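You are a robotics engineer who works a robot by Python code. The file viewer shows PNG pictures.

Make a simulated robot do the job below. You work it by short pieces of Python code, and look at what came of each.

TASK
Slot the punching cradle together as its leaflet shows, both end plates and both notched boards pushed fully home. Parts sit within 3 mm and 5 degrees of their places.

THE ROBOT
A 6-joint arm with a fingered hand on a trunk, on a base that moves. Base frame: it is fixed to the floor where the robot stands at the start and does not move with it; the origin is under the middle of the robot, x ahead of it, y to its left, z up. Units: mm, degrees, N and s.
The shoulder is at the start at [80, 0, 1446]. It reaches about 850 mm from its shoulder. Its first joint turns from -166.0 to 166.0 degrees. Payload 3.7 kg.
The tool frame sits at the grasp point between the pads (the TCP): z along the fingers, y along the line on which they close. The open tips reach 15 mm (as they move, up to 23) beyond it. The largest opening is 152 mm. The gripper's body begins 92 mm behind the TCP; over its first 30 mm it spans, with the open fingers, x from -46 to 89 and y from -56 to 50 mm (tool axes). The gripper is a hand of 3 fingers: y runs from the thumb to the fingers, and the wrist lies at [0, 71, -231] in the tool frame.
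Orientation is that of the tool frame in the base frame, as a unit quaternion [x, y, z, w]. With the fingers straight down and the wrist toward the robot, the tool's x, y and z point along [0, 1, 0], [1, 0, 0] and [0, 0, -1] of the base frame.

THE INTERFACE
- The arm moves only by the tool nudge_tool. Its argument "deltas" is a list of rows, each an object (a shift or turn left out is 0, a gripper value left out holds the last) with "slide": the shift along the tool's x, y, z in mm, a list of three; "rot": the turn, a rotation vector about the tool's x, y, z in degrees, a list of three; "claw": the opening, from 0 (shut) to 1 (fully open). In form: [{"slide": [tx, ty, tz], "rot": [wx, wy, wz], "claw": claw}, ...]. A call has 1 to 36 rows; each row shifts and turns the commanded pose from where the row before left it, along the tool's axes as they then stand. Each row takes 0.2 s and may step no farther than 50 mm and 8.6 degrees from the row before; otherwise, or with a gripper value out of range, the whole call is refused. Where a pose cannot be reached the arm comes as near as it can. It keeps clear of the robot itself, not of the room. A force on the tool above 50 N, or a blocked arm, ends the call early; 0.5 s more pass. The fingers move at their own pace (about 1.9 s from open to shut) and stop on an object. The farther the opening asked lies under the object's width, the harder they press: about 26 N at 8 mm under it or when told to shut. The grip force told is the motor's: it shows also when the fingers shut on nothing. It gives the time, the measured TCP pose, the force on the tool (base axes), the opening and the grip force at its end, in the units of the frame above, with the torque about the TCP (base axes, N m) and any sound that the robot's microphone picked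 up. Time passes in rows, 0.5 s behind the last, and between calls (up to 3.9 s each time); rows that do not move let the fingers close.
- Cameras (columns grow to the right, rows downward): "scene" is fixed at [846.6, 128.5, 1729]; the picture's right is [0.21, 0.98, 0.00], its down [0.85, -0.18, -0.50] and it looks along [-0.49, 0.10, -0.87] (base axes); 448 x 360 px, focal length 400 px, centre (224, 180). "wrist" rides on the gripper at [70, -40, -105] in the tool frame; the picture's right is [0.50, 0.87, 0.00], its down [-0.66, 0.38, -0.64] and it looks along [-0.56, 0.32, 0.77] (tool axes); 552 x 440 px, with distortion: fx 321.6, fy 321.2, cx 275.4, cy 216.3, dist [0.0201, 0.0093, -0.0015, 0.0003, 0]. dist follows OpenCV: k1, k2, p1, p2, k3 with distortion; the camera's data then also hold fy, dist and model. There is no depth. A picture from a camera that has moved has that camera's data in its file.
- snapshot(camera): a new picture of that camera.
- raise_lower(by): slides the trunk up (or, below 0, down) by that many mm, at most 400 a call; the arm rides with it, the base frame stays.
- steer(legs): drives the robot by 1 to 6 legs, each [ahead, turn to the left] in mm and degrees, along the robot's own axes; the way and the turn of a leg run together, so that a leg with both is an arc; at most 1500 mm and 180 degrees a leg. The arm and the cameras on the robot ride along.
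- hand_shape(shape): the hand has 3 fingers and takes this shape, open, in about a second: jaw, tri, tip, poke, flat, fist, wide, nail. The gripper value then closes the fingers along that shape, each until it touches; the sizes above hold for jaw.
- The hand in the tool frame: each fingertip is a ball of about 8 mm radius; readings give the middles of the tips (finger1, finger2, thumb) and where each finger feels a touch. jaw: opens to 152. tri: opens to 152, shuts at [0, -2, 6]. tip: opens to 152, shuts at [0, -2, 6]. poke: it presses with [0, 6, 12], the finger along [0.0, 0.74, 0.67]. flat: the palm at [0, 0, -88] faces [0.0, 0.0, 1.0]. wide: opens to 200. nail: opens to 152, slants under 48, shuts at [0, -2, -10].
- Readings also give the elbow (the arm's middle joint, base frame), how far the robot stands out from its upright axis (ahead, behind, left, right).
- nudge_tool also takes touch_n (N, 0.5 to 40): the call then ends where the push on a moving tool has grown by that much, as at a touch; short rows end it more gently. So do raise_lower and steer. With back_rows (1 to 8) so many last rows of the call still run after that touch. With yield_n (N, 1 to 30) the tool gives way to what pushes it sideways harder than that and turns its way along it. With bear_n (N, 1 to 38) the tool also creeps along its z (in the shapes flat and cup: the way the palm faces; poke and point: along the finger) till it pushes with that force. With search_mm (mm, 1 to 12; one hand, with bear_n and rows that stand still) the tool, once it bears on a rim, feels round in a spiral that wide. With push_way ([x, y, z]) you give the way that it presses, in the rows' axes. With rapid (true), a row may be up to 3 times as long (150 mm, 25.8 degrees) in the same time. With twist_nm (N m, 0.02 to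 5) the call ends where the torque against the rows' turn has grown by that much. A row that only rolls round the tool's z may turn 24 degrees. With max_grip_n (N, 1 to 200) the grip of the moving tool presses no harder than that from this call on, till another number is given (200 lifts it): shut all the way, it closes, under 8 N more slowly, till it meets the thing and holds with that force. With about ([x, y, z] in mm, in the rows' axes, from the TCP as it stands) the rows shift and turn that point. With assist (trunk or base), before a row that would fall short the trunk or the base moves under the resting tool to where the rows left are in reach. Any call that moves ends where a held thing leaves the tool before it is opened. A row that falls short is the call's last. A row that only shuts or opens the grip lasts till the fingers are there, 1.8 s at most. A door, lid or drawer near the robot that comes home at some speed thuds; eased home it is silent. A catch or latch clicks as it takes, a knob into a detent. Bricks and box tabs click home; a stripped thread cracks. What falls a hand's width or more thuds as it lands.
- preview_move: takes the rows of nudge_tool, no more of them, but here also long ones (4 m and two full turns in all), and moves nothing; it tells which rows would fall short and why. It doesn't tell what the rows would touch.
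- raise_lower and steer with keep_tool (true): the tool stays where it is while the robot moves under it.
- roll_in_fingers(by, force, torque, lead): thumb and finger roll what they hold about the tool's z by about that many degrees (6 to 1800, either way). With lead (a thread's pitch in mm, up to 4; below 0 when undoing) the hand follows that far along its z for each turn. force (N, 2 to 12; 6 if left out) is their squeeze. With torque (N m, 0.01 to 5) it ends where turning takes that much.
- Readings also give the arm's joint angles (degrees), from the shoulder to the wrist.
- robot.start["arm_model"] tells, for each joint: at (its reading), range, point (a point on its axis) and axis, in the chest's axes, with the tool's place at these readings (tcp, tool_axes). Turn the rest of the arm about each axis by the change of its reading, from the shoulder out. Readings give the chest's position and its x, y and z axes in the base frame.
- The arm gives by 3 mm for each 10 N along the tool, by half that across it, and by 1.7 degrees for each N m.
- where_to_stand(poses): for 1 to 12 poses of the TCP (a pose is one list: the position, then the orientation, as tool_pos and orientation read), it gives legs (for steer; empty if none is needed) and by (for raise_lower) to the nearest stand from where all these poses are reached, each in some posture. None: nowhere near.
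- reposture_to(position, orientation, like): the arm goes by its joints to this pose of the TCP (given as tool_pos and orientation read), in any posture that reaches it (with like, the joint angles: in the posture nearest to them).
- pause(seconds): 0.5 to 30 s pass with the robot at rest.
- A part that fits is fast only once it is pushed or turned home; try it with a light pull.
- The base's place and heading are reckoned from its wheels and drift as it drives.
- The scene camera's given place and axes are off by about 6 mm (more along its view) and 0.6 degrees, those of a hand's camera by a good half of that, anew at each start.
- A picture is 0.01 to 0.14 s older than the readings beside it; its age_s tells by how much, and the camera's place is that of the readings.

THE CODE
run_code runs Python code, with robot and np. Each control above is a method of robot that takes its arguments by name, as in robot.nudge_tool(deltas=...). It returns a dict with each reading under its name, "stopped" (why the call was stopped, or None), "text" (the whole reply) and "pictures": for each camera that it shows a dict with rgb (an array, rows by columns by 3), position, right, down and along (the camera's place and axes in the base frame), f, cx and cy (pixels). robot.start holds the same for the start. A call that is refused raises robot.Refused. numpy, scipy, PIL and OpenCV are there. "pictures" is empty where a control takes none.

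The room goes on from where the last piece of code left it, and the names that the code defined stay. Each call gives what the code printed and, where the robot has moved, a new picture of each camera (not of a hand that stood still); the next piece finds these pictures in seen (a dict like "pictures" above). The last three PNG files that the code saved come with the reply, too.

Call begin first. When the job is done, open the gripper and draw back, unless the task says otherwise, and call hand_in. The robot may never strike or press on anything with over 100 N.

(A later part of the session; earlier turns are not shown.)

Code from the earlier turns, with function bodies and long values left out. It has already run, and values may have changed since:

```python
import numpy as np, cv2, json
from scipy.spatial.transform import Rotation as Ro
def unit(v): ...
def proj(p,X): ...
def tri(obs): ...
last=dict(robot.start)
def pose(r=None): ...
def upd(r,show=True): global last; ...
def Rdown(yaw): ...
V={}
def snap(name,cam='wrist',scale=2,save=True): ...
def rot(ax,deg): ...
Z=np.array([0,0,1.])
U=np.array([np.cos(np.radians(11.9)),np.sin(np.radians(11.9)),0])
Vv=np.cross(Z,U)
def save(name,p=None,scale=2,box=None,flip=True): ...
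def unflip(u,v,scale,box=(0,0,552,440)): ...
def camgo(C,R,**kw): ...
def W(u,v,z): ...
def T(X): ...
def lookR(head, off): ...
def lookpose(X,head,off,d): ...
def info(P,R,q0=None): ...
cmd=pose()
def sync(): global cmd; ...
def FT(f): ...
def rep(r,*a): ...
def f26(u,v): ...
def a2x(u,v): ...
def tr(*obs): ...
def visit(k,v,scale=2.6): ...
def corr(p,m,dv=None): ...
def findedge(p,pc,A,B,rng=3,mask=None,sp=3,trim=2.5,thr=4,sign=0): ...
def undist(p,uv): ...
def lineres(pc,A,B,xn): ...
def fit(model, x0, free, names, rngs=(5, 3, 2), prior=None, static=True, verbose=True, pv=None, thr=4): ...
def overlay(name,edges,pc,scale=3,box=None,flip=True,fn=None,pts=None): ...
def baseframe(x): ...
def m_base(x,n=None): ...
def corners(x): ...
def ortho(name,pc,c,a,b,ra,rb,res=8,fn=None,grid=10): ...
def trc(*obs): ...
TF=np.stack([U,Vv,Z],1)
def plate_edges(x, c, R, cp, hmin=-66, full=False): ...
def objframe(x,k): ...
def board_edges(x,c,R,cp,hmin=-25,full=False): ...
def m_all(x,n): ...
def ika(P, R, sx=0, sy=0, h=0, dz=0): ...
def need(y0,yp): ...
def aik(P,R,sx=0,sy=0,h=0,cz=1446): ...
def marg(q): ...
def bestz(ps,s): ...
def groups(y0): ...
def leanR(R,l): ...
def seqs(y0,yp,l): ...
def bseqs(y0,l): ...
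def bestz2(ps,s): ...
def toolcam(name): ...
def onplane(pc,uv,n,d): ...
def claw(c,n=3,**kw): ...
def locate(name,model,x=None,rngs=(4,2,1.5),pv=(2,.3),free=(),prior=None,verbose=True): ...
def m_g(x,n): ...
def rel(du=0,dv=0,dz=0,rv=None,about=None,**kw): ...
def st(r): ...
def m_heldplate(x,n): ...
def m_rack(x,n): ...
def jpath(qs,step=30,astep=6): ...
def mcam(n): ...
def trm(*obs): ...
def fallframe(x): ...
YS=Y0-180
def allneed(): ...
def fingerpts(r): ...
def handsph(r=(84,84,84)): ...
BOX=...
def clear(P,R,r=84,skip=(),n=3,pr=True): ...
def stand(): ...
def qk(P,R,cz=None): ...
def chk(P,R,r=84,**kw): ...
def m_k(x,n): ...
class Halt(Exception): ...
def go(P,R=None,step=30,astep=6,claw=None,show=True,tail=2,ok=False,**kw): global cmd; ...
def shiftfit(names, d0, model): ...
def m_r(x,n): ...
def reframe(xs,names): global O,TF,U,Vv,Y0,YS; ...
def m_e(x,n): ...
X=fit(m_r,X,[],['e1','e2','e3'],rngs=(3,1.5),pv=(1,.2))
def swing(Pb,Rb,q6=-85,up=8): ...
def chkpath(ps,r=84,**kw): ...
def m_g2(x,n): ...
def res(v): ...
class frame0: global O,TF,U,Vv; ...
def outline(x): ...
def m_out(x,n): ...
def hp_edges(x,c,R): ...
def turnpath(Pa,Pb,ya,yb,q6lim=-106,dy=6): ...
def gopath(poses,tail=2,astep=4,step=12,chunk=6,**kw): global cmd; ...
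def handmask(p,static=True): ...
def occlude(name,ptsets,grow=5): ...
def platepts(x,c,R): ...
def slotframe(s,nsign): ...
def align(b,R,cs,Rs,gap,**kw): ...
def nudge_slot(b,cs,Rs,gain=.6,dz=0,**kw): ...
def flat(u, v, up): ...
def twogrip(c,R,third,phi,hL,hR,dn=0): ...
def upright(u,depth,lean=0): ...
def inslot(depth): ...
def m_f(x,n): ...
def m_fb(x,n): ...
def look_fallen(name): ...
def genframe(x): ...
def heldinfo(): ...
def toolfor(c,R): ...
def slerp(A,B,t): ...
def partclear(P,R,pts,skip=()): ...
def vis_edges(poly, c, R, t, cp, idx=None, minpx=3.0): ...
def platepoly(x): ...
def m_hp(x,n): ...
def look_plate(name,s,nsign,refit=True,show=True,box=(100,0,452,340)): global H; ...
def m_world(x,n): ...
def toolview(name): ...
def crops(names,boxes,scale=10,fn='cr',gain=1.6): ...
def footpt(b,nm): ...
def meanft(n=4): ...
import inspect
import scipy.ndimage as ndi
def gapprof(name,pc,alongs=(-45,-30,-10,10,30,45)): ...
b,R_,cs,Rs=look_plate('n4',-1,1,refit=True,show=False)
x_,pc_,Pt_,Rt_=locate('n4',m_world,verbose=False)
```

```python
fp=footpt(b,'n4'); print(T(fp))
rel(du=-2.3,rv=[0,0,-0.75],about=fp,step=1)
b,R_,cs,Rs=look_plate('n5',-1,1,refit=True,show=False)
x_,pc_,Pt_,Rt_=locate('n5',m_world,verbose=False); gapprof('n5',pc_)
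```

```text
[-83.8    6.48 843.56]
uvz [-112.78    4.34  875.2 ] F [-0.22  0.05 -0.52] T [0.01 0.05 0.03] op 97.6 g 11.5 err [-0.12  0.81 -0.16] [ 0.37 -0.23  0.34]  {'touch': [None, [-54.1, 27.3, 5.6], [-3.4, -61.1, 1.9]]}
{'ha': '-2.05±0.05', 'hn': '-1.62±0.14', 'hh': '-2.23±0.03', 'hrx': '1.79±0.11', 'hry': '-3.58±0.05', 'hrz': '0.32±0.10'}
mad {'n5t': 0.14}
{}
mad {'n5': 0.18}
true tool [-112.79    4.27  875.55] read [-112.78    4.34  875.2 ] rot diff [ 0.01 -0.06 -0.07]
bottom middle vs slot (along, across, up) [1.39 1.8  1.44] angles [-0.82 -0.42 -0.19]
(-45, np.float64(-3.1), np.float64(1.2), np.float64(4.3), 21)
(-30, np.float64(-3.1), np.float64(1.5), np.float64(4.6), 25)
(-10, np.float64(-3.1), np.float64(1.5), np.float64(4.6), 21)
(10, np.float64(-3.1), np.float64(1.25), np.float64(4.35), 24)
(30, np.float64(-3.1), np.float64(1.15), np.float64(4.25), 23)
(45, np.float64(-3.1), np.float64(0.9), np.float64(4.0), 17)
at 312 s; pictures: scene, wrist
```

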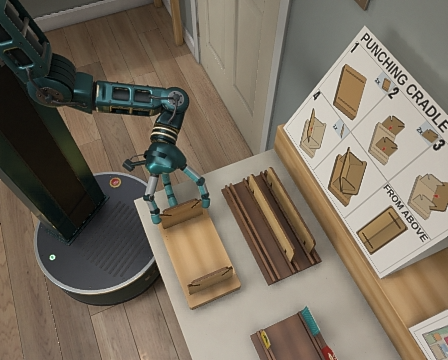

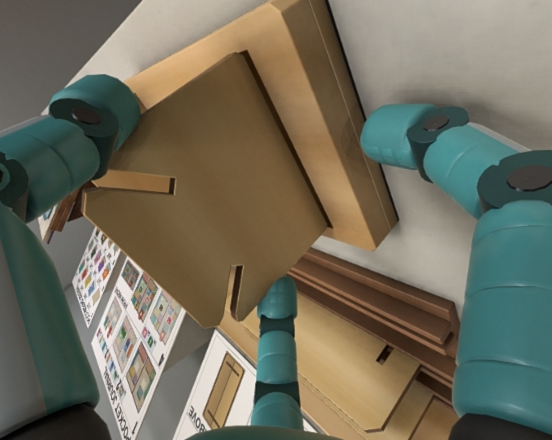

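```python
rel(du=-1.0,dv=1.0,step=1)
b,R_,cs,Rs=look_plate('n6',-1,1,refit=True,show=False)
if -0.3<b[1]<1.4 if False else True:
    pass
print(b, T(b))
```

```text
uvz [-114.38    5.85  875.9 ] F [-0.14 -0.18 -0.5 ] T [0.   0.02 0.  ] op 97.8 g 12.0 err [ 0.48  0.3  -0.86] [ 0.37 -0.23  0.34]  {'touch': [None, [-54.3, 28.1, 5.8], [-2.8, -60.4, 1.8]]}
{'ha': '-1.99±0.05', 'hn': '-1.56±0.14', 'hh': '-2.27±0.03', 'hrx': '1.81±0.10', 'hry': '-3.61±0.05', 'hrz': '0.39±0.10'}
mad {'n6t': 0.13}
{}
mad {'n6': 0.1}
true tool [-113.46    5.39  875.4 ] read [-114.38    5.85  875.9 ] rot diff [ 0.18 -0.16 -0.03]
bottom middle vs slot (along, across, up) [0.27 1.26 1.3 ] angles [-0.7  -0.28 -0.07]
[420.84 125.94 843.82] [-86.47   6.77 843.82]
at 313 s; pictures: scene, wrist
```

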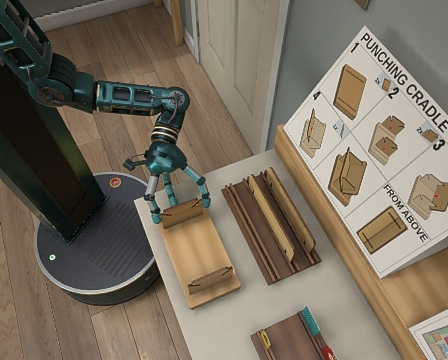

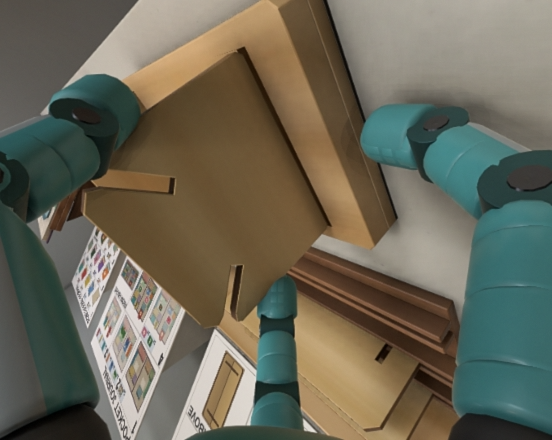

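```python
rel(du=-0.4,dz=-4.5,step=0.7,touch_n=2,ok=True)
print(meanft(2))
b,R_,cs,Rs=look_plate('n7',-1,1,refit=True,show=False)
x_,pc_,Pt_,Rt_=locate('n7',m_world,verbose=False); gapprof('n7',pc_)
crops(['n6','n7'],[(305,207,345,247),(270,130,310,170),(222,40,262,80)],gain=1.4)
```

```text
uvz [-114.22    6.94  870.4 ] F [-0.19 -0.02 -0.35] T [-0.01  0.    0.08] op 97.8 g 12.0 err [-0.08 -0.79  0.14] [ 0.23 -0.23  0.4 ]  {'touch': [None, [-53.5, 28.5, 5.9], [-3.4, -60.9, 1.7]]}
(array([ 0.04, -0.1 , -0.06]), array([-0.  , -0.  ,  0.06]))
{'ha': '-1.97±0.06', 'hn': '-2.87±0.18', 'hh': '-2.12±0.04', 'hrx': '3.37±0.19', 'hry': '-3.69±0.06', 'hrz': '0.73±0.18'}
mad {'n7t': 0.21}
{}
mad {'n7': 0.13}
true tool [-117.44    5.93  870.78] read [-114.24    6.84  870.4 ] rot diff [-0.11 -0.06  0.07]
bottom middle vs slot (along, across, up) [-0.06 -1.74 -3.16] angles [ 0.78 -0.51  0.27]
(-45, np.float64(-6.35), np.float64(-4.35), np.float64(2.0), 37)
(-30, np.float64(-6.4), np.float64(-4.35), np.float64(2.05), 34)
(-10, np.float64(-6.35), np.float64(-4.3), np.float64(2.05), 43)
(10, np.float64(-6.3), np.float64(-4.1), np.float64(2.2), 46)
(30, np.float64(-6.35), np.float64(-4.1), np.float64(2.25), 47)
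(45, np.float64(-6.35), np.float64(-1.9), np.float64(4.45), 47)
at 317 s; pictures: scene, wrist, cr.png
```

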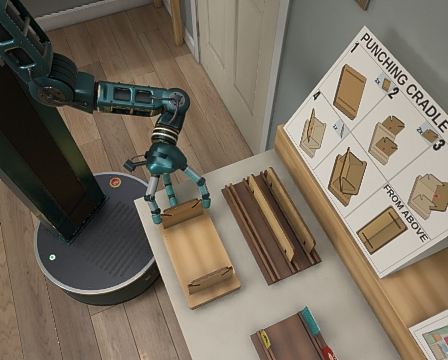

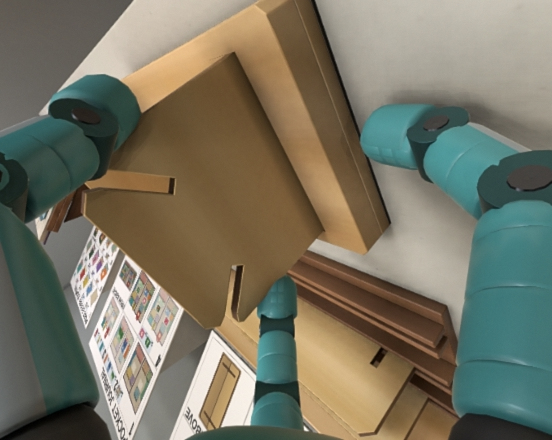

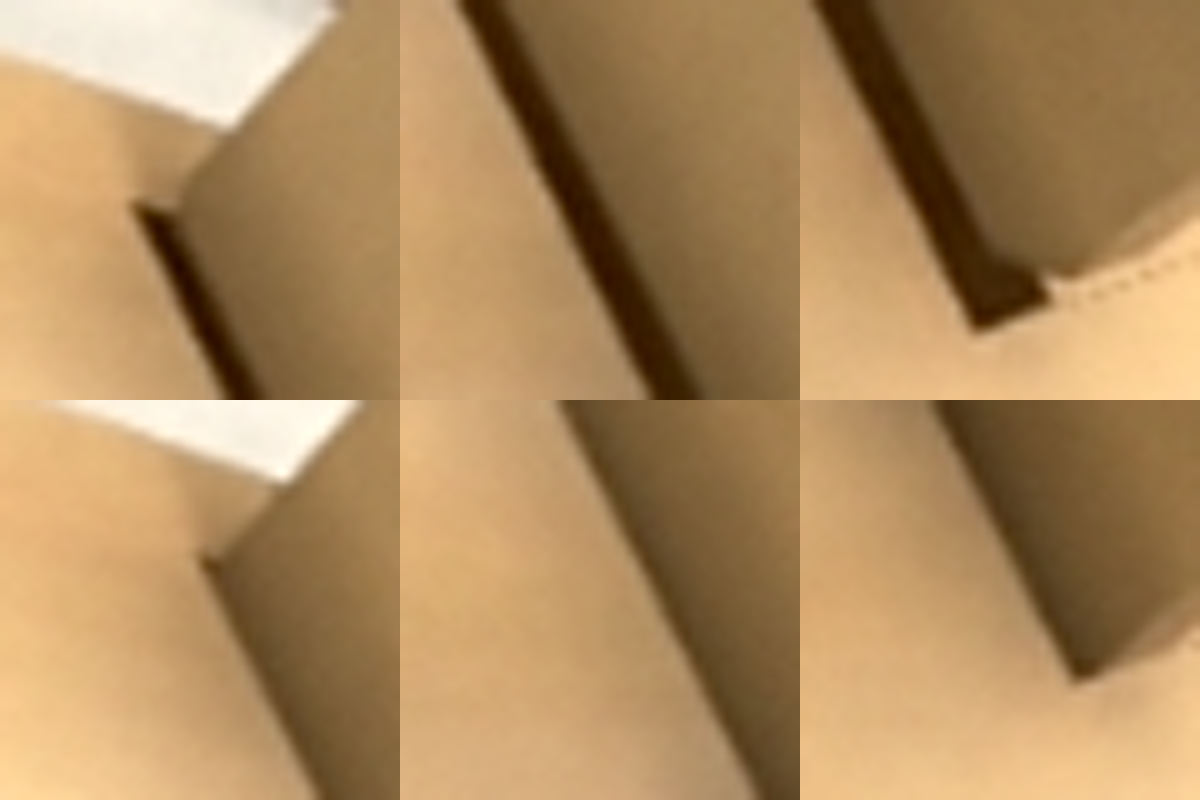

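```python
rel(dz=-2.0,step=0.7,touch_n=2.5,ok=True)
print(meanft(2))
print({k:last[k] for k in last if k not in ('pictures','text')})
P0_,R0_=cmd
tA=np.array([-53.7,28.2,5.9]); tB=np.array([-3.1,-60.9,1.9])
A_=P0_+R0_@tA; B_=P0_+R0_@tB
ax_=unit(A_-B_); print(T(A_),T(B_),TF.T@ax_)
for d in (0,8,16,24,30):
    Rr=Ro.from_rotvec(ax_*np.radians(d)*np.sign(ax_@Vv)).as_matrix()
    Pn=A_+Rr@(P0_-A_); Rn=Rr@R0_
    print(d,T(Pn),'f1',T(Pn+Rn@np.array([39,22.5,6])), 'f1 open',T(Pn+Rn@np.array([64,37,6])))
    chk(Pn-Z*min(d/2,9),Rn,r=56)
```

```text
uvz [-115.15    5.62  869.3 ] F [-0.17  0.04  0.94] T [ 0.02 -0.01  0.01] op 98.0 g 11.7 err [ 0.85  0.53 -0.76] [ 0.23 -0.23  0.4 ]  {'touch': [None, [-54.3, 28.4, 5.8], [-2.8, -60.8, 2.3]]}
(array([-0.14, -0.02,  0.55]), array([-0.02, -0.01,  0.03]))
{'stopped': None, 'clock': 319.7, 'tool_pos': [393.2, 118.2, 869.2], 'orientation': [-0.354, 0.851, -0.1, 0.374], 'wrist_force': [0.0, -0.6, 0.5], 'ft_torque': [-0.02, -0.04, 0.02], 'opening': 98.1, 'grip_force': 11.6, 'shape': 'jaw', 'fingertips': [[38.9, 22.4, 6.9], [-56.4, 32.8, 6.1], [0.3, -65.3, 6.6]], 'joint angles': [-36.0, 5.1, 0.0, 68.9, -70.1, -103.3, -33.3], 'elbow': [168.7, -93.4, 1101.4], 'trunk travel left (down, up)': [-803.0, 37.0], 'robot x, y, heading': [113.2, -218.3, 48.9], 'stands out': [506.0, 268.0, 304.0, 304.0], 'chest position': [110.7, -216.1, 1441.7], 'chest axes': [[0.6592, 0.7519, 0.0], [-0.7519, 0.6592, -0.0001], [-0.0001, 0.0001, 1.0]], 'arm_model': {'at': [0.87, 50.25, 0.0, 24.92, -0.62, -115.17, -0.94], 'range': [[-164.0, 164.0], [-66.0, 124.0], [0.0, 0.0], [2.0, 147.0], [-164.0, 164.0], [-115.0, 55.0], [-172.0, 172.0]], 'point': [[79.9, 0.0, 98.3], [79.9, 0.0, 0.1], [158.7, -1.2, -65.4], [364.7, -4.3, -191.2], [436.7, -5.4, -246.5], [608.7, -8.1, -292.1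], [563.7, -8.1, -345.7]], 'axis': [[0.0, 0.0, -1.0], [-0.0152, -0.9999, 0.0], [0.0, 0.0, 0.0], [-0.0152, -0.9999, 0.0], [0.9666, -0.0147, -0.2559], [-0.0125, -0.9999, 0.0105], [-0.6427, 0.0, -0.7661]], 'slides': [False, False, False, False, False, False, False], 'tcp': [538.0, -8.1, -522.6], 'tool_axes': [[-0.0001, 1.0, 0.0], [1.0, 0.0001, 0.0001], [0.0001, 0.0, -1.0]]}, "joints allow a turn about the tool's z of": [210.0, -120.0], 'mean force': [-0.25, -0.16, 0.69], 'touch': [None, [-54.0, 28.3, 6.4], [-3.0, -60.9, 2.0]], 'stopped in row 4': 'the held thing left the tool; the commanded pose is now the measured one', 'out of reach, approached as far as the arm can': 'row 3 (row 3: joint 5 at its end (1 is at the shoulder); short by 23.0 mm and 6.0 degrees)', 'stopped in row 10': "the force on the tool changed by as much as was asked; the commanded pose now lies on the row's line, as far along as the tool got", 'stopped in row 5': "the force on the tool changed by as much as was asked; the commanded pose now lies on the row's line, as far along as the tool got"}
[-87.36  58.9  882.85] [-89.77 -42.85 895.38] [ 0.02  0.99 -0.12]
0 [-114.3     6.14  868.54] f1 [-141.55    2.88  832.35] f1 open [-161.79    1.1   811.8 ]
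q [ -36.    5.    0.   69.  -70. -103.  -33.] m 12 clear [(-4.5, 'table', 'f1'), (22.7, 'base', 'f1'), (82.2, 'ledge', 'f2')]
8 [-116.92    6.67  872.29] f1 [-148.96    4.02  840.2 ] f1 open [-171.87    2.67  822.64]
q [ -33.    5.    0.   75.  -65. -102.  -43.] m 13 clear [(0.5, 'table', 'f1'), (25.3, 'base', 'f2'), (80.0, 'ledge', 'f2')]
16 [-118.99    7.22  876.36] f1 [-155.2     5.26  849.  ] f1 open [-180.33    4.37  834.77]
q [ -29.    6.    0.   79.  -60. -103.  -51.] m 12 clear [(6.6, 'table', 'f1'), (21.8, 'base', 'f2'), (78.0, 'ledge', 'f2')]
24 [-120.47    7.79  880.69] f1 [-160.13    6.55  858.58] f1 open [-187.01    6.15  847.96]
q [ -25.    7.    0.   82.  -55. -104.  -60.] m 11 clear [(16.5, 'table', 'f1'), (21.4, 'base', 'f2'), (77.6, 'ledge', 'f2')]
30 [-121.17    8.22  884.04] f1 [-162.93    7.55  866.17] f1 open [-190.76    7.52  858.39]
q [ -22.    9.    0.   82.  -52. -106.  -66.] m 9 clear [(21.8, 'base', 'f2'), (25.2, 'table', 'f1'), (77.8, 'ledge', 'f2')]
at 320 s; pictures: scene, wrist
```

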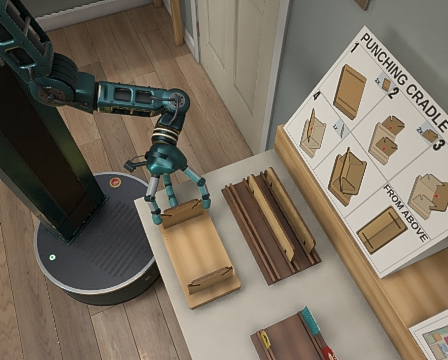

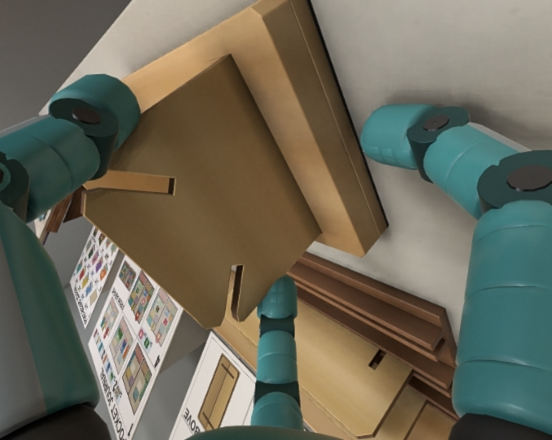

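```python
def pivot(d,dz=0,**kw):
    P0_,R0_=cmd
    tc=last['touch']
    tA=np.array(tc[1]) if tc[1] is not None else np.array([-53.7,28.2,5.9]); tB=np.array(tc[2]) if tc[2] is not None else np.array([-3.1,-60.9,1.9])
    A_=P0_+R0_@tA; B_=P0_+R0_@tB
    ax_=unit(A_-B_); ax_*=np.sign(ax_@Vv)
    n=int(np.ceil(abs(d)/1.5))
    ps=[]
    for i in range(1,n+1):
        Rr=Ro.from_rotvec(ax_*np.radians(d*i/n)).as_matrix()
        ps.append((A_+Rr@(P0_-A_)+Z*dz*i/n,Rr@R0_))
    gopath(ps,astep=1.6,step=3,chunk=12,**kw)
pivot(8,dz=-1)
print(meanft(2), last['touch'])
rel(dz=-3.0,step=0.7,touch_n=3,ok=True)
print(meanft(2), last['touch'])
snap('n8'); save('n8',scale=2)
```

```text
[-118.    7.  872.] J [ -33.    5.    0.   76.  -65. -103.  -43.] op 97.5 g 12.2 e 1.4 [None, [-54.0, 28.4, 5.6], [-2.8, -61.2, 0.3]]
(array([-0.12,  0.8 , -0.77]), array([0.05, 0.  , 0.13])) [None, [-54.6, 28.2, 5.0], [-3.1, -61.0, 0.0]]
uvz [-118.07    6.72  867.9 ] F [-0.18  2.35  1.  ] T [ 0.04 -0.06  0.12] op 97.8 g 12.2 err [ 1.18 -0.04  0.42] [-0.03  0.02  0.46]  {'touch': [None, [-54.3, 27.6, 6.5], [-2.9, -60.0, 3.4]]}
(array([0.05, 2.51, 0.78]), array([ 0.05, -0.05,  0.11])) [None, [-53.6, 27.9, 5.3], [-3.6, -59.7, 3.4]]
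at 327 s; pictures: scene, wrist, n8.png
```

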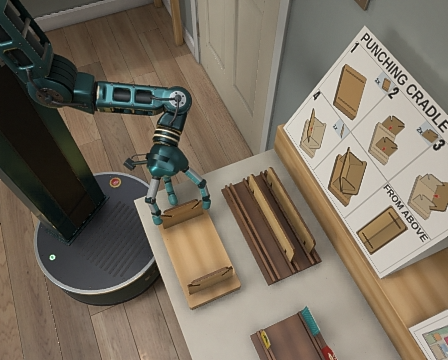

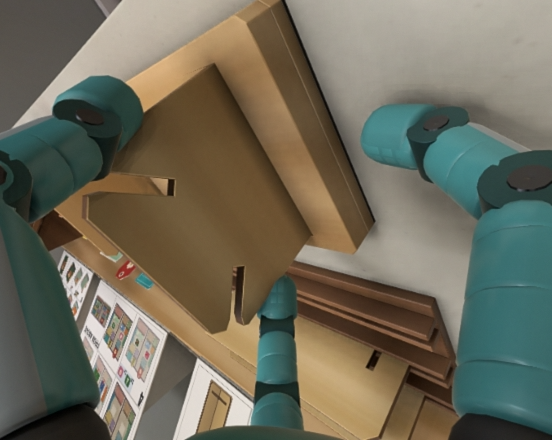

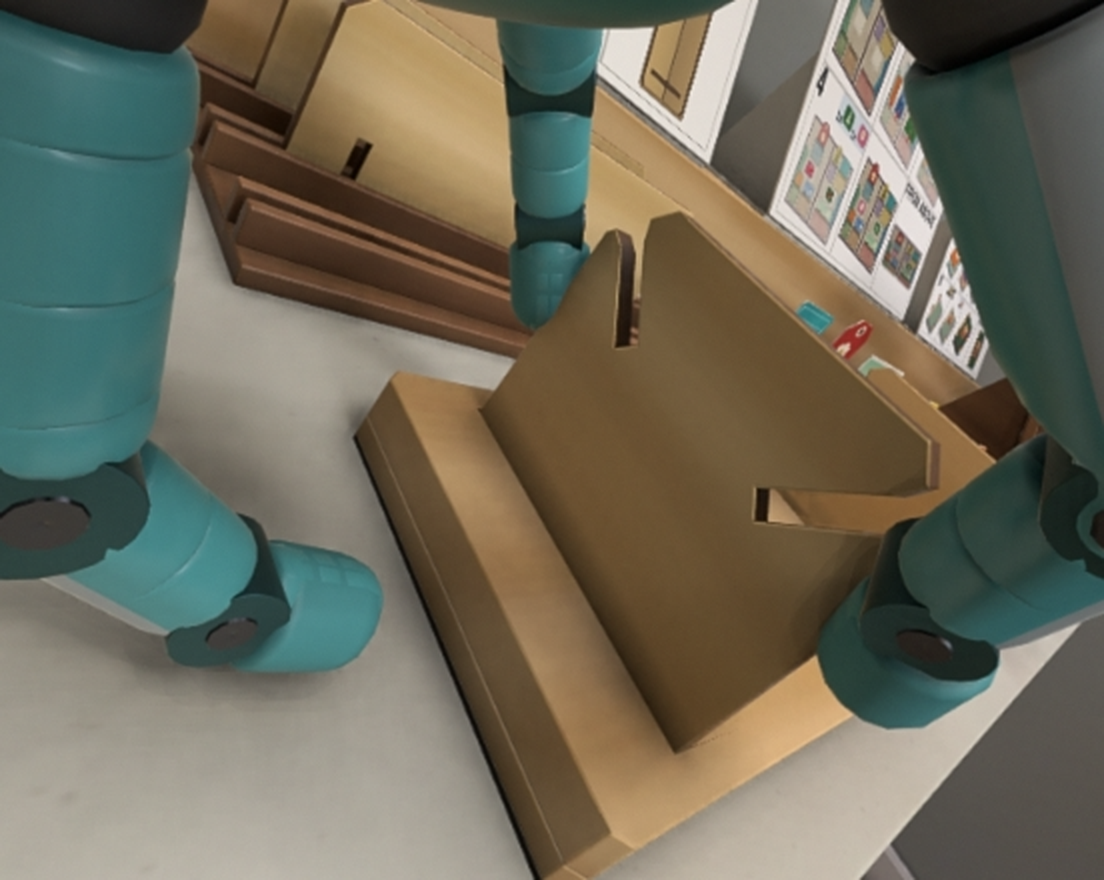

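```python
rel(dv=0.6,step=1)
pivot(8,dz=-1)
f=meanft(2); print(f, last['touch'])
rel(dv=float(np.clip(f[0][1]*0.25,-0.7,0.7)),dz=-2.5,step=0.7,touch_n=3,ok=True)
print(meanft(2), last['touch'])
snap('n9'); save('n9',scale=2)
```

```text
uvz [-116.35    7.03  869.  ] F [0.14 2.26 0.25] T [0.05 0.01 0.1 ] op 97.8 g 12.3 err [-0.54  0.25 -0.68] [-0.03  0.02  0.46]  {'touch': [None, [-53.8, 28.2, 5.7], [-3.3, -58.9, 2.8]]}
[-120.    8.  872.] J [ -30.    6.    0.   80.  -60. -104.  -51.] op 97.1 g 12.1 e 1.2 [None, [-53.2, 27.9, 5.9], [-2.3, -60.9, 2.6]]
(array([ 0.4 ,  1.49, -0.54]), array([0.07, 0.02, 0.07])) [None, [-53.8, 27.7, 6.2], [-3.0, -60.6, 3.7]]
uvz [-119.57    8.21  868.9 ] F [0.51 1.35 0.19] T [0.05 0.01 0.09] op 97.1 g 11.9 err [ 0.67 -0.06 -0.02] [0.1  0.13 0.35]  {'touch': [None, [-54.0, 28.1, 6.6], [-2.8, -61.2, 3.2]]}
(array([ 0.36,  0.99, -0.04]), array([0.03, 0.  , 0.03])) [None, [-53.7, 28.5, 6.2], [-3.1, -60.3, 3.7]]
at 334 s; pictures: scene, wrist, n9.png
```

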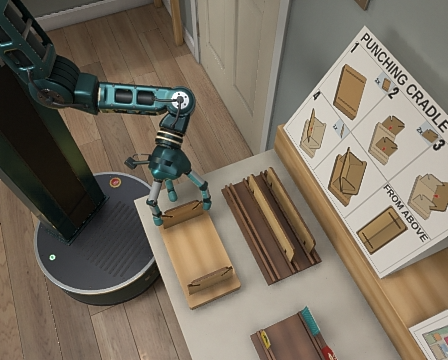

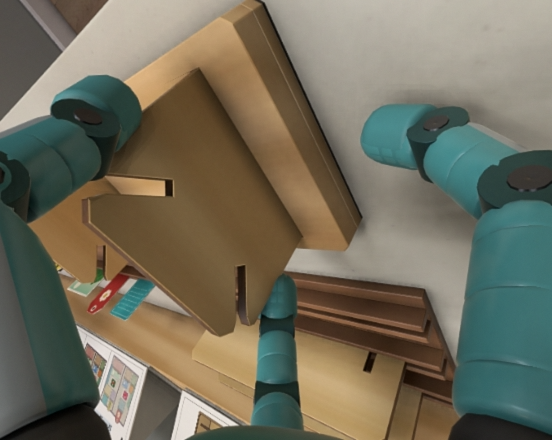

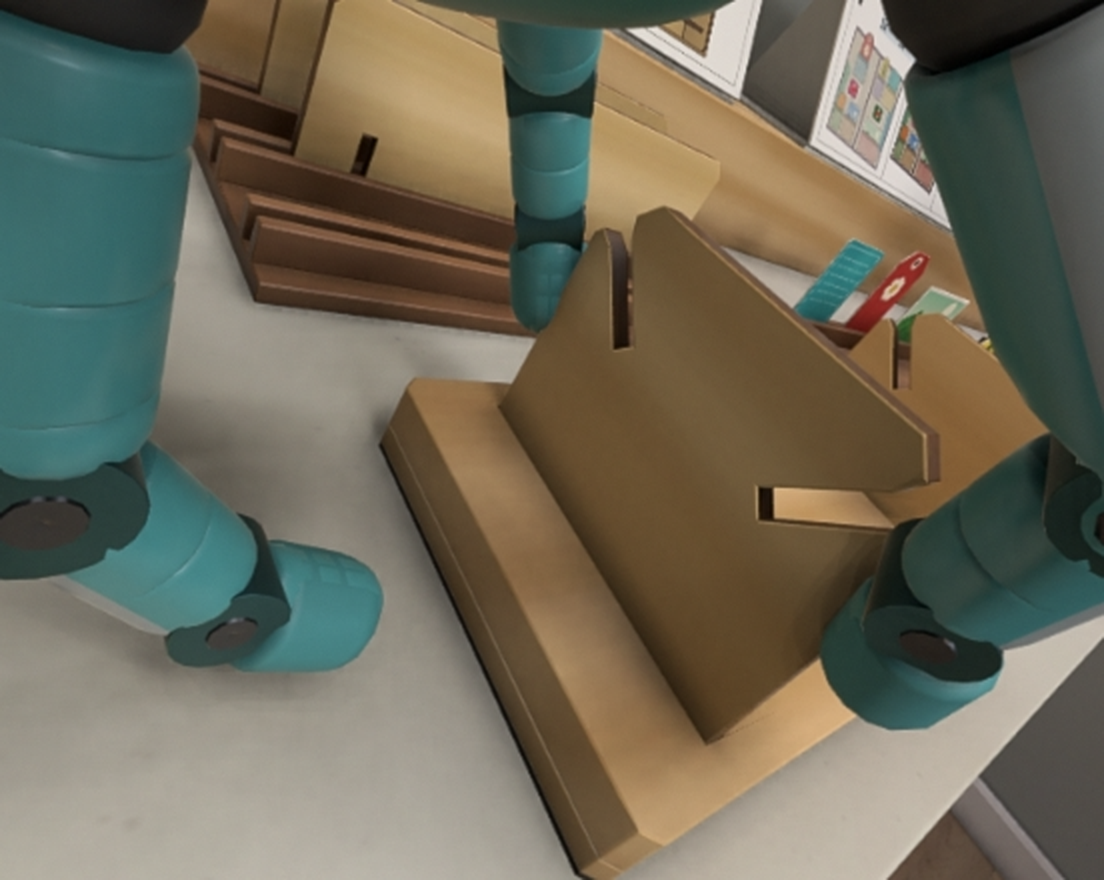

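```python
pivot(10,dz=0)
f=meanft(2); print(f, last['touch'])
rel(dv=float(np.clip(f[0][1]*0.25,-0.7,0.7)),dz=-5,step=0.7,touch_n=3,ok=True)
print(meanft(2), last['touch'])
P_,R_=pose(); tc=last['touch']
print([T(P_+R_@np.array(t)) for t in tc if t is not None])
chk(*cmd,r=76)
snap('n10'); save('n10',scale=2)
```

```text
[-121.    9.  873.] J [ -25.    8.    0.   82.  -54. -105.  -62.] op 97.6 g 11.5 e 1.5 [None, [-54.2, 27.8, 6.2], [-3.5, -61.4, 2.2]]
(array([ 0.6 ,  1.49, -0.21]), array([ 0.07, -0.  ,  0.03])) [None, [-54.3, 27.1, 5.8], [-2.9, -60.7, 2.4]]
uvz [-121.48    7.94  872.1 ] F [1.51 1.18 1.8 ] T [ 0.13 -0.05  0.02] op 97.5 g 11.6 err [ 1.01  1.2  -2.73] [-0.1   0.23  0.22] STOP stopped in row 6: the force on the tool changed by as much as was asked; the commanded pose now lies on the row's line, as far along as the tool got {'touch': [None, [-54.2, 28.4, 6.5], [-3.2, -60.9, 2.1]], 'stopped in row 6': "the force on the tool changed by as much as was asked; the commanded pose now lies on the row's line, as far along as the tool got"}
(array([0.25, 0.74, 1.29]), array([ 0.11, -0.06,  0.01])) [None, [-54.8, 27.9, 5.9], [-3.4, -61.4, 1.5]]
[array([-86.89,  59.33, 873.66]), array([-90.26, -42.98, 886.19])]
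q [ -25.    8.    0.   82.  -54. -105.  -61.] m 10 clear [(11.8, 'table', 'f1'), (23.4, 'base', 'f2'), (64.0, 'r1', 'f2')]
at 341 s; pictures: scene, wrist, n10.png
```

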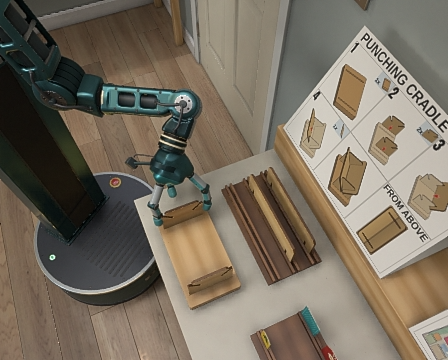

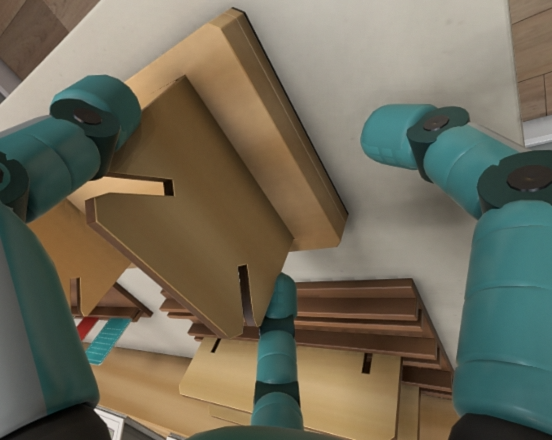

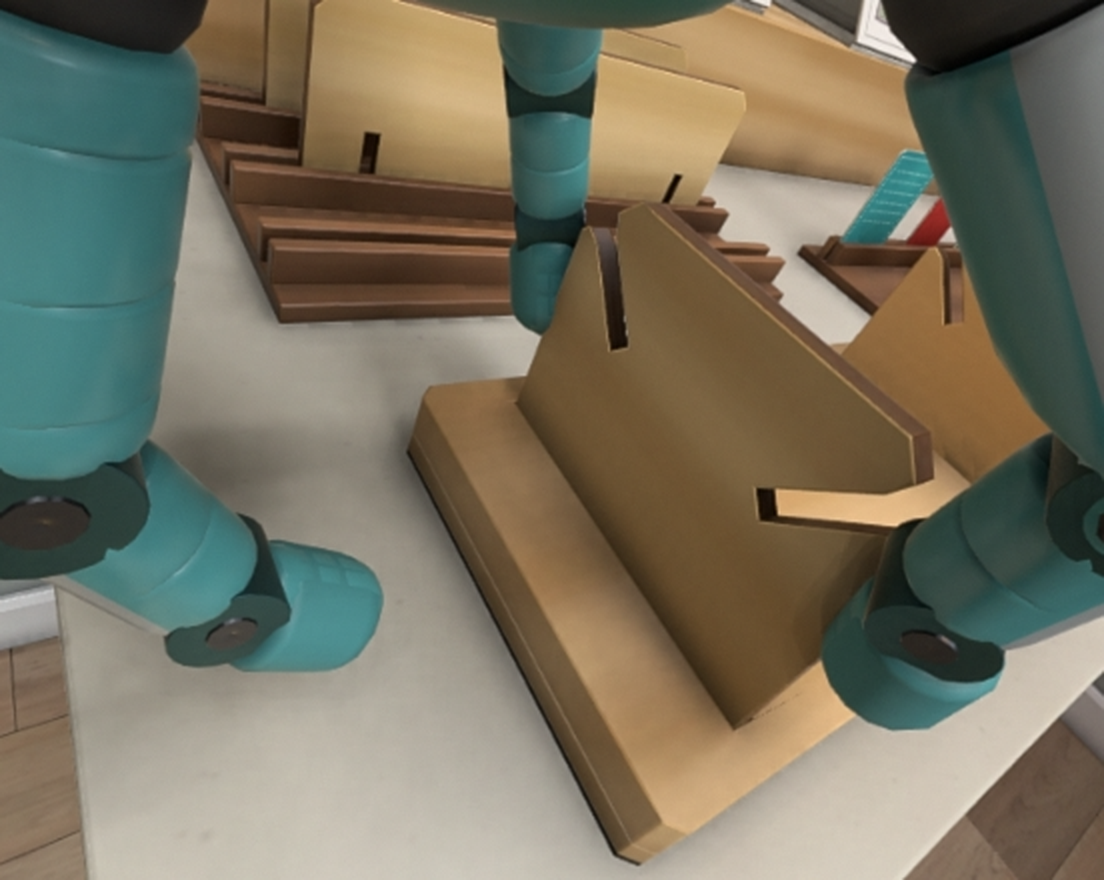

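```python
sync()
claw(0.88,3)
print(meanft(1))
P0_,R0_=cmd
chk(P0_-R0_[:,2]*70,R0_,r=76)
go(P0_-R0_[:,2]*25,R0_,step=5,touch_n=3)
go(P0_-R0_[:,2]*70,R0_,step=10)
snap('n11'); save('n11',scale=2)
print(BOX)
```

```text
0.88 op 134.7 g 0.1 [[65.4, 38.2, 6.3], [-65.1, 38.2, 6.1], [-0.1, -75.6, 5.4]] r [75.74 75.48 75.6 ] F [0.21 0.21 0.05] None {}
(array([-0.02,  0.17,  0.12]), array([-0.05, -0.02, -0.01]))
q [ -29.    7.    0.   98.  -58. -116.  -72.] m -1 clear [(78.6, 'table', 'f1'), (89.2, 'base', 'f2'), (106.2, 'r1', 'f2')]
uvz [-130.42   10.99  894.8 ] F [ 0.72 -0.26  0.11] T [-0.01  0.03 -0.04] op 134.7 g 0.1 err [ 0.58 -0.77  0.75] [ 0.14 -0.11 -0.08]  
uvz [-142.41   15.06  932.4 ] F [ 1.33 -0.01  0.  ] T [-0.01 -0.01 -0.01] op 134.7 g 0.0 err [-2.56 -1.11  5.37] [ 0.14 -0.11 -0.08]  {'out of reach, approached as far as the arm can': 'row 5 (row 5: joint 5 at its end (1 is at the shoulder); short by 7.0 mm and 0.0 degrees)'}
{'table': (-201, 900, -87, 310, 790, 820.5), 'base': (-118, 112, -55, 68.5, 820, 842.5), 'ledge': (-138, 133, 128, 265, 820, 825), 'r1': (-138, 133, 138, 155, 820, 841), 'r2': (-138, 133, 187, 205, 820, 841), 'r3': (-138, 133, 237, 255, 820, 841), 'd1': (-113, 108, 198, 204, 870, 902.5), 'd2': (-113, 108, 243, 249, 824, 902.5), 'shelf': (-201, 900, 305, 520, 820, 930), 'tray': (212, 500, 41, 180, 820, 900), 'leaf1': (-200, 230, 305, 520, 930, 960), 'leaf2': (-200, 230, 322, 520, 960, 1020), 'leaf3': (-200, 230, 355, 520, 1020, 1100), 'leaf4': (-200, 230, 400, 520, 1100, 1200), 'pf': (78.5, 84.5, -44.5, 57.5, 842, 914), 'd1b': (-113, 108, 194, 204, 824, 870)}
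at 347 s; pictures: scene, wrist, n11.png
```

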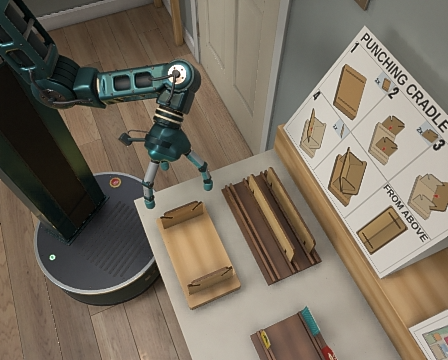

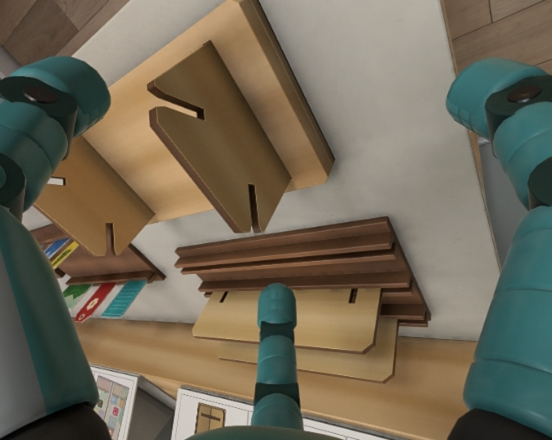

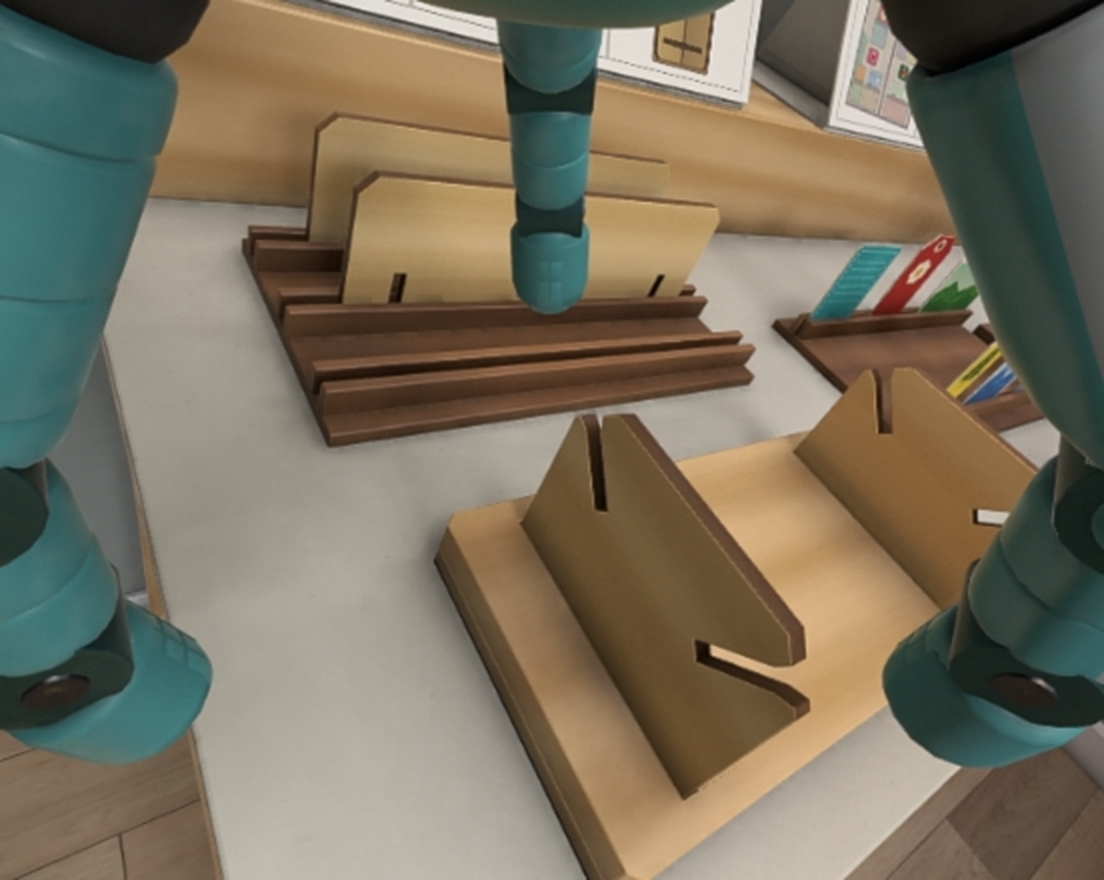

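```python
BOX['pn']=(-90.7,-84.7,-44,58,842,914)
e=m_world(X,'n11'); print(len(e)); print(e[:2])
c_,R_=inslot(14) if False else (None,None)
cs,Rs=slotframe(-1,1); cs2,Rs2=slotframe(1,1)
print(T(cs),T(cs2))
e=plate_edges(X,cs+Z*70.7,Rs,mcam('n11')['position'],hmin=-66); print(len(e)); 
for q in e: print([np.round(T(p),1) if isinstance(p,np.ndarray) and p.shape==(3,) else p for p in q])
import dis
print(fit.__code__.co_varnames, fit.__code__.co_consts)
print(outline(X))
```

```text
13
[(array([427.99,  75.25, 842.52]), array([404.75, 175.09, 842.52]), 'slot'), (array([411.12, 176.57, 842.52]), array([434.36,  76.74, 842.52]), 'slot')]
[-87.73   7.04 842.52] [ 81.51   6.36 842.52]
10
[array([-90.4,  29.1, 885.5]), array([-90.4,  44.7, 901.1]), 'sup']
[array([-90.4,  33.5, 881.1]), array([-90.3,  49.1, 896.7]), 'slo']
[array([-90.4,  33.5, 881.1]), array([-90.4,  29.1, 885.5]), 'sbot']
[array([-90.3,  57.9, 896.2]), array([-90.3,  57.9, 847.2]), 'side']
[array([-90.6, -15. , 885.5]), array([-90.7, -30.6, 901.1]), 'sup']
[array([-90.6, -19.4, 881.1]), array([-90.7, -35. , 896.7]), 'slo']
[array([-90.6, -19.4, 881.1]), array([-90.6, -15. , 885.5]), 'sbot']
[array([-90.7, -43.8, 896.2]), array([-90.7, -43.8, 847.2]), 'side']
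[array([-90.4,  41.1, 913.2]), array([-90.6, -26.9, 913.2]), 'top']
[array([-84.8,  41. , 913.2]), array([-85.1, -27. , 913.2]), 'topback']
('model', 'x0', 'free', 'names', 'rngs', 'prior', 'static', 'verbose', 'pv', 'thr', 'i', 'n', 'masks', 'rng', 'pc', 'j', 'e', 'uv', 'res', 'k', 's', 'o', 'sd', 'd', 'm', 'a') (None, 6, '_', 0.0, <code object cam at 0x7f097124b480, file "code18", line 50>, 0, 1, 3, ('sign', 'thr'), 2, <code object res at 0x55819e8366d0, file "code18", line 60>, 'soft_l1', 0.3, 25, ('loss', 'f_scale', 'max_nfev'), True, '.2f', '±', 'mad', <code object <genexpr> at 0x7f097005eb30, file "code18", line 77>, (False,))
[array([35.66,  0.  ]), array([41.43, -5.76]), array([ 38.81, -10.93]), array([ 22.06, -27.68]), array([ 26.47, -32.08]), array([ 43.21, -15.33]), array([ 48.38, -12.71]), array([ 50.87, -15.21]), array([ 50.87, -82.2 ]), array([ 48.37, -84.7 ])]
at 347 s; pictures: none, as the robot has not moved
```

```python
sync()
def placed(x,k):
    s=-1 if k=='qn' else 1
    c0,R0=baseframe(x)
    a=R0[:,1]; n=R0[:,0]   # along = +V, normal = +U
    c=c0+n*(s*x['S']/2+x[k+'n'])+a*x[k+'a']+Z*x[k+'h']
    Rb=np.stack([-a,n,Z],1)
    foot=c-Z*x[k+'h']
    Rr=Ro.from_rotvec(np.radians(a*x[k+'lean']+n*x[k+'tilt']+Z*x[k+'yaw'])).as_matrix()
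    return foot+Rr@(c-foot),Rr@Rb
print(baseframe(X)[0],baseframe(X)[1], U)
for k in ('qn','qf'):
    X.update({k+'n':0,k+'a':0,k+'h':71.0,k+'lean':0,k+'tilt':0,k+'yaw':0})
def platepts_w(c,R):
    o=outline(X); o=[np.array(p) for p in o]; o=o+[np.array([-p[0],p[1]]) for p in o]
    return np.array([c+R@np.array([p[0],sn*X['pt']/2,max(p[1],-71)]) for p in o for sn in (-1,1)])
def m_placed(x,n):
    cp=mcam(n)['position']
    e=[]
    for k in ('qn','qf'):
        c,R=placed(x,k); e+=plate_edges(x,c,R,cp,hmin=-64)
    return e
overlay('n11',m_placed(X,'n11')+m_world(X,'n11'),mcam('n11'),scale=3,box=(0,0,400,300))
P_,R_=pose(); print(np.degrees(np.arctan2(R_[1,1],R_[0,1])), last['chest position'])
for cz in (1440,1380,1320):
  for yaw in (103,110,120,135,YS,YS+15):
    q=qk(W(-87.7,7,930),Rdown(yaw),cz); print(cz,round(yaw),np.round(q),round(marg(q)))
```

```text
[501.97 145.1  842.52] [[ 0.97 -0.23  0.  ]
 [ 0.23  0.97  0.  ]
 [ 0.    0.    1.  ]] [0.97 0.23 0.  ]
131.31594962534987 [110.8, -216.3, 1441.7]
1440 103 [  -7.   22.    0.   80.  -36. -126.  -63.] -11
1440 110 [  -8.   21.    0.   82.  -38. -123.  -69.] -8
1440 120 [  -9.   19.    0.   85.  -41. -118.  -78.] -3
1440 135 [  -9.   16.    0.   90.  -42. -111.  -91.] 4
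1440 -77 [ 11.   9.   0. 100.  36. -90. 121.] 25
1440 -62 [ 12.  12.   0.  96.  40. -98. 108.] 17
1380 103 [  -7.   24.    0.   90.  -43. -136.  -73.] -21
1380 110 [  -8.   23.    0.   92.  -44. -132.  -79.] -17
1380 120 [  -9.   22.    0.   95.  -46. -127.  -88.] -12
1380 135 [  -9.   19.    0.   99.  -46. -119. -100.] -4
1380 -77 [  11.   12.    0.  110.   36. -100.  128.] 15
1380 -62 [  12.   15.    0.  106.   42. -107.  117.] 8
1320 103 [  -7.   28.    0.   97.  -52. -143.  -86.] -28
1320 110 [  -8.   27.    0.   99.  -53. -140.  -92.] -25
1320 120 [  -9.   26.    0.  102.  -53. -135.  -99.] -20
1320 135 [  -9.   23.    0.  106.  -52. -127. -110.] -12
1320 -77 [  11.   17.    0.  117.   38. -110.  136.] 5
1320 -62 [  12.   19.    0.  113.   45. -116.  126.] -1
at 347 s; pictures: n11o.png
```

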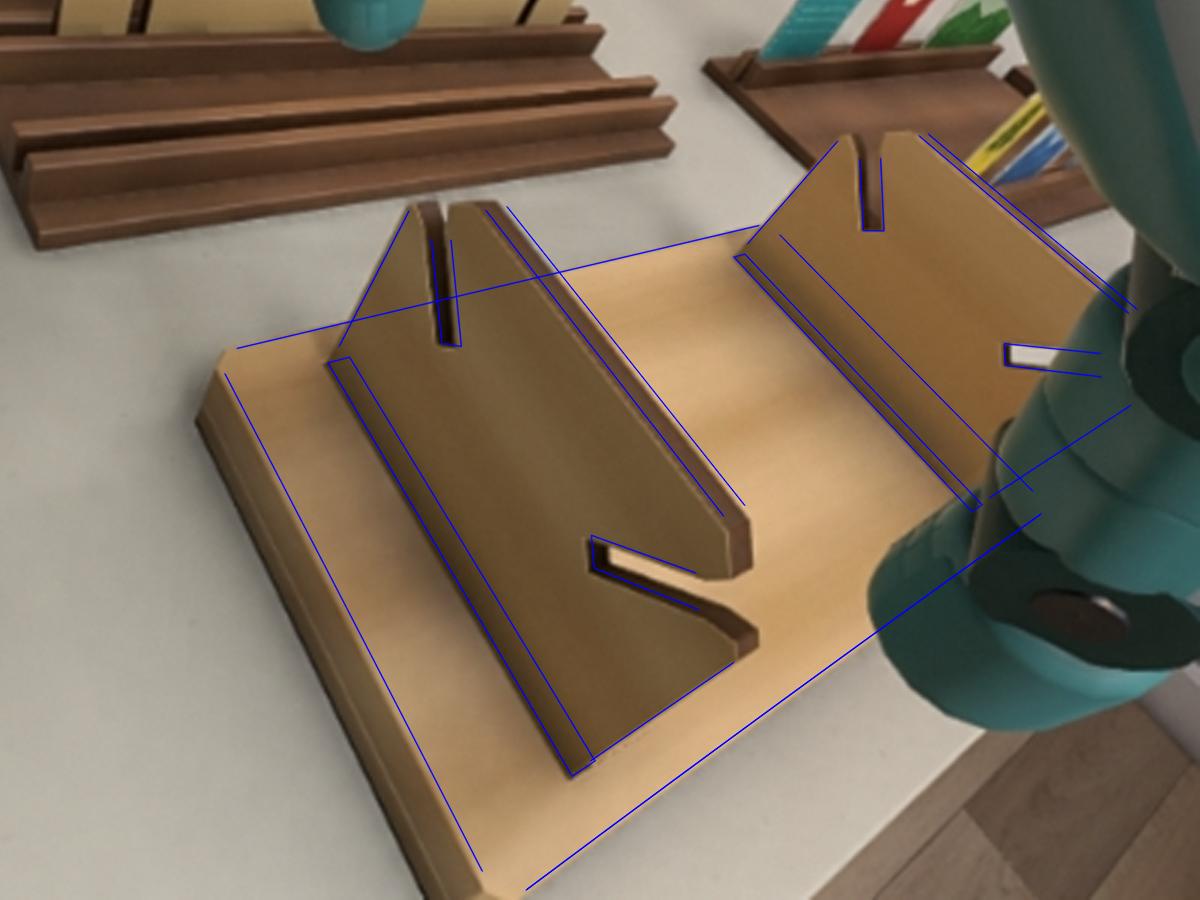

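```python
ps=swing(W(-87.7,7,985),Rdown(YS))
print(type(ps),len(ps))
for P,R in ps[::max(1,len(ps)//14)]:
    print(T(P), np.round(TF.T@R[:,2],2), np.round(qk(P,R)), clear(P,R,r=76,pr=False)[:2] if clear(P,R,r=76,pr=False) else None)
```

```text
<class 'list'> 30
Traceback (most recent call last):
  File "code106", line 4, in <module>
    print(T(P), np.round(TF.T@R[:,2],2), np.round(qk(P,R)), clear(P,R,r=76,pr=False)[:2] if clear(P,R,r=76,pr=False) else None)
                                                            ~~~~~~~~~~~~~~~~~~~~~~~~^^^^
TypeError: 'float' object is not subscriptable
at 347 s; pictures: none, as the robot has not moved
```

```python
for P,R in ps[::2]+[ps[-1]]:
    print(np.round(T(P)), np.round(TF.T@R[:,2],2), np.round(qk(P,R)), end=' '); clear(P,R,r=76)
```

```text
[-130.   35.  934.] [ 0.36  0.02 -0.93] [ -27.    8.    0.   97.  -54. -113.  -65.] clear [(17.4, 'pn', 'th'), (71.5, 'table', 'f1'), (88.0, 'base', 'th')]
[-106.   72.  942.] [ 0.43  0.2  -0.88] [ -24.    9.    0.   97.  -46. -109.  -51.] clear [(9.7, 'pn', 'th'), (78.7, 'r1', 'f1'), (79.7, 'table', 'f1')]
[-81. 104. 959.] [ 0.5   0.35 -0.79] [ -22.   10.    0.   98.  -39. -105.  -38.] clear [(18.4, 'pn', 'th'), (59.0, 'd1', 'f1'), (75.2, 'd1b', 'f1')]
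[-55. 130. 982.] [ 0.58  0.45 -0.67] [ -19.   12.    0.   99.  -31. -101.  -25.] clear [(34.8, 'pn', 'th'), (54.8, 'd1', 'f1'), (77.1, 'd2', 'f1')]
[ -29.  149. 1009.] [ 0.66  0.51 -0.55] [-17.  13.   0. 100. -23. -97. -12.] clear [(58.4, 'pn', 'th'), (95.1, 'leaf1', 'f1'), (95.6, 'd1', 'f1')]
[  -4.  159. 1037.] [ 0.74  0.51 -0.44] [-14.  14.   0. 101. -15. -93.   2.] clear [(88.1, 'd1', 'th'), (89.0, 'pn', 'th'), (91.8, 'leaf2', 'f1')]
[  19.  162. 1065.] [ 0.81  0.47 -0.35] [-11.  16.   0. 102.  -8. -89.  15.] clear [(91.8, 'd1', 'th'), (114.0, 'leaf2', 'f1'), (118.5, 'leaf3', 'f1')]
[  40.  160. 1089.] [ 0.86  0.41 -0.31] [ -9.  17.   0. 102.   0. -85.  28.] clear [(109.9, 'd1', 'th'), (127.3, 'd2', 'th'), (135.5, 'leaf3', 'f1')]
[  43.  129. 1071.] [ 0.87  0.29 -0.41] [ -6.  16.   0. 103.   5. -87.  41.] clear [(104.9, 'd1', 'th'), (128.6, 'd2', 'th'), (134.2, 'd1b', 'th')]
[  39.   99. 1052.] [ 0.83  0.17 -0.53] [ -4.  16.   0. 104.  10. -89.  55.] clear [(103.1, 'd1', 'th'), (120.7, 'pf', 'f2'), (128.8, 'pn', 'th')]
[  28.   73. 1032.] [ 0.75  0.07 -0.66] [ -1.  15.   0. 105.  14. -90.  68.] clear [(103.1, 'pf', 'f2'), (104.5, 'd1', 'th'), (113.5, 'pn', 'th')]
[  10.   50. 1014.] [ 0.63  0.01 -0.78] [  2.  14.   0. 106.  19. -92.  81.] clear [(97.1, 'pn', 'th'), (107.5, 'pf', 'f2'), (108.3, 'd1', 'th')]
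[-14.  32. 999.] [ 0.47 -0.03 -0.88] [  4.  13.   0. 107.  24. -94.  94.] clear [(62.3, 'pn', 'f2'), (109.4, 'pf', 'f1'), (113.5, 'd1', 'th')]
[-41.  19. 989.] [ 0.29 -0.04 -0.96] [  7.  13.   0. 108.  29. -96. 108.] clear [(47.0, 'pn', 'f2'), (95.0, 'pf', 'f1'), (118.5, 'base', 'f2')]
[-72.  10. 985.] [ 0.1  -0.02 -0.99] [  9.  12.   0. 108.  34. -98. 121.] clear [(60.3, 'pn', 'th'), (100.5, 'pf', 'f1'), (123.4, 'base', 'f2')]
[-88.   7. 985.] [ 0.  0. -1.] [ 11.  11.   0. 109.  36. -99. 128.] clear [(61.1, 'pn', 'th'), (111.2, 'pf', 'f1'), (128.0, 'base', 'f1')]
at 347 s; pictures: none, as the robot has not moved
```

```python
print([round(clear(*cmd,r=r,pr=False),1) for r in (76,60,45,30,21)])
claw(0.17,2)
ps=swing(W(-87.7,7,985),Rdown(YS))
cl=[clear(P,R,r=21,pr=False) for P,R in ps]; print(np.round(cl))
if min(cl)>18:
    gopath(ps,astep=7,step=25,chunk=8)
    print(T(pose()[0]), last['joint angles'])
```

```text
[24.2, 20.4, 24.1, 29.9, 33.6]
0.17 op 25.7 g 0.1 [[17.2, 11.3, 5.8], [-18.4, 11.3, 6.2], [0.3, -21.5, 6.6]] r [20.58 21.59 21.5 ] F [ 0.11  0.14 -0.14] None {}
[ 24.  17.  14.  21.  32.  44.  56.  66.  78.  91. 106. 119. 128. 138. 140. 146. 144. 142. 129. 119. 111. 107. 106.  98.  86.  75.  64.  56.  55.
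  56.]
at 349 s; pictures: scene, wrist
```

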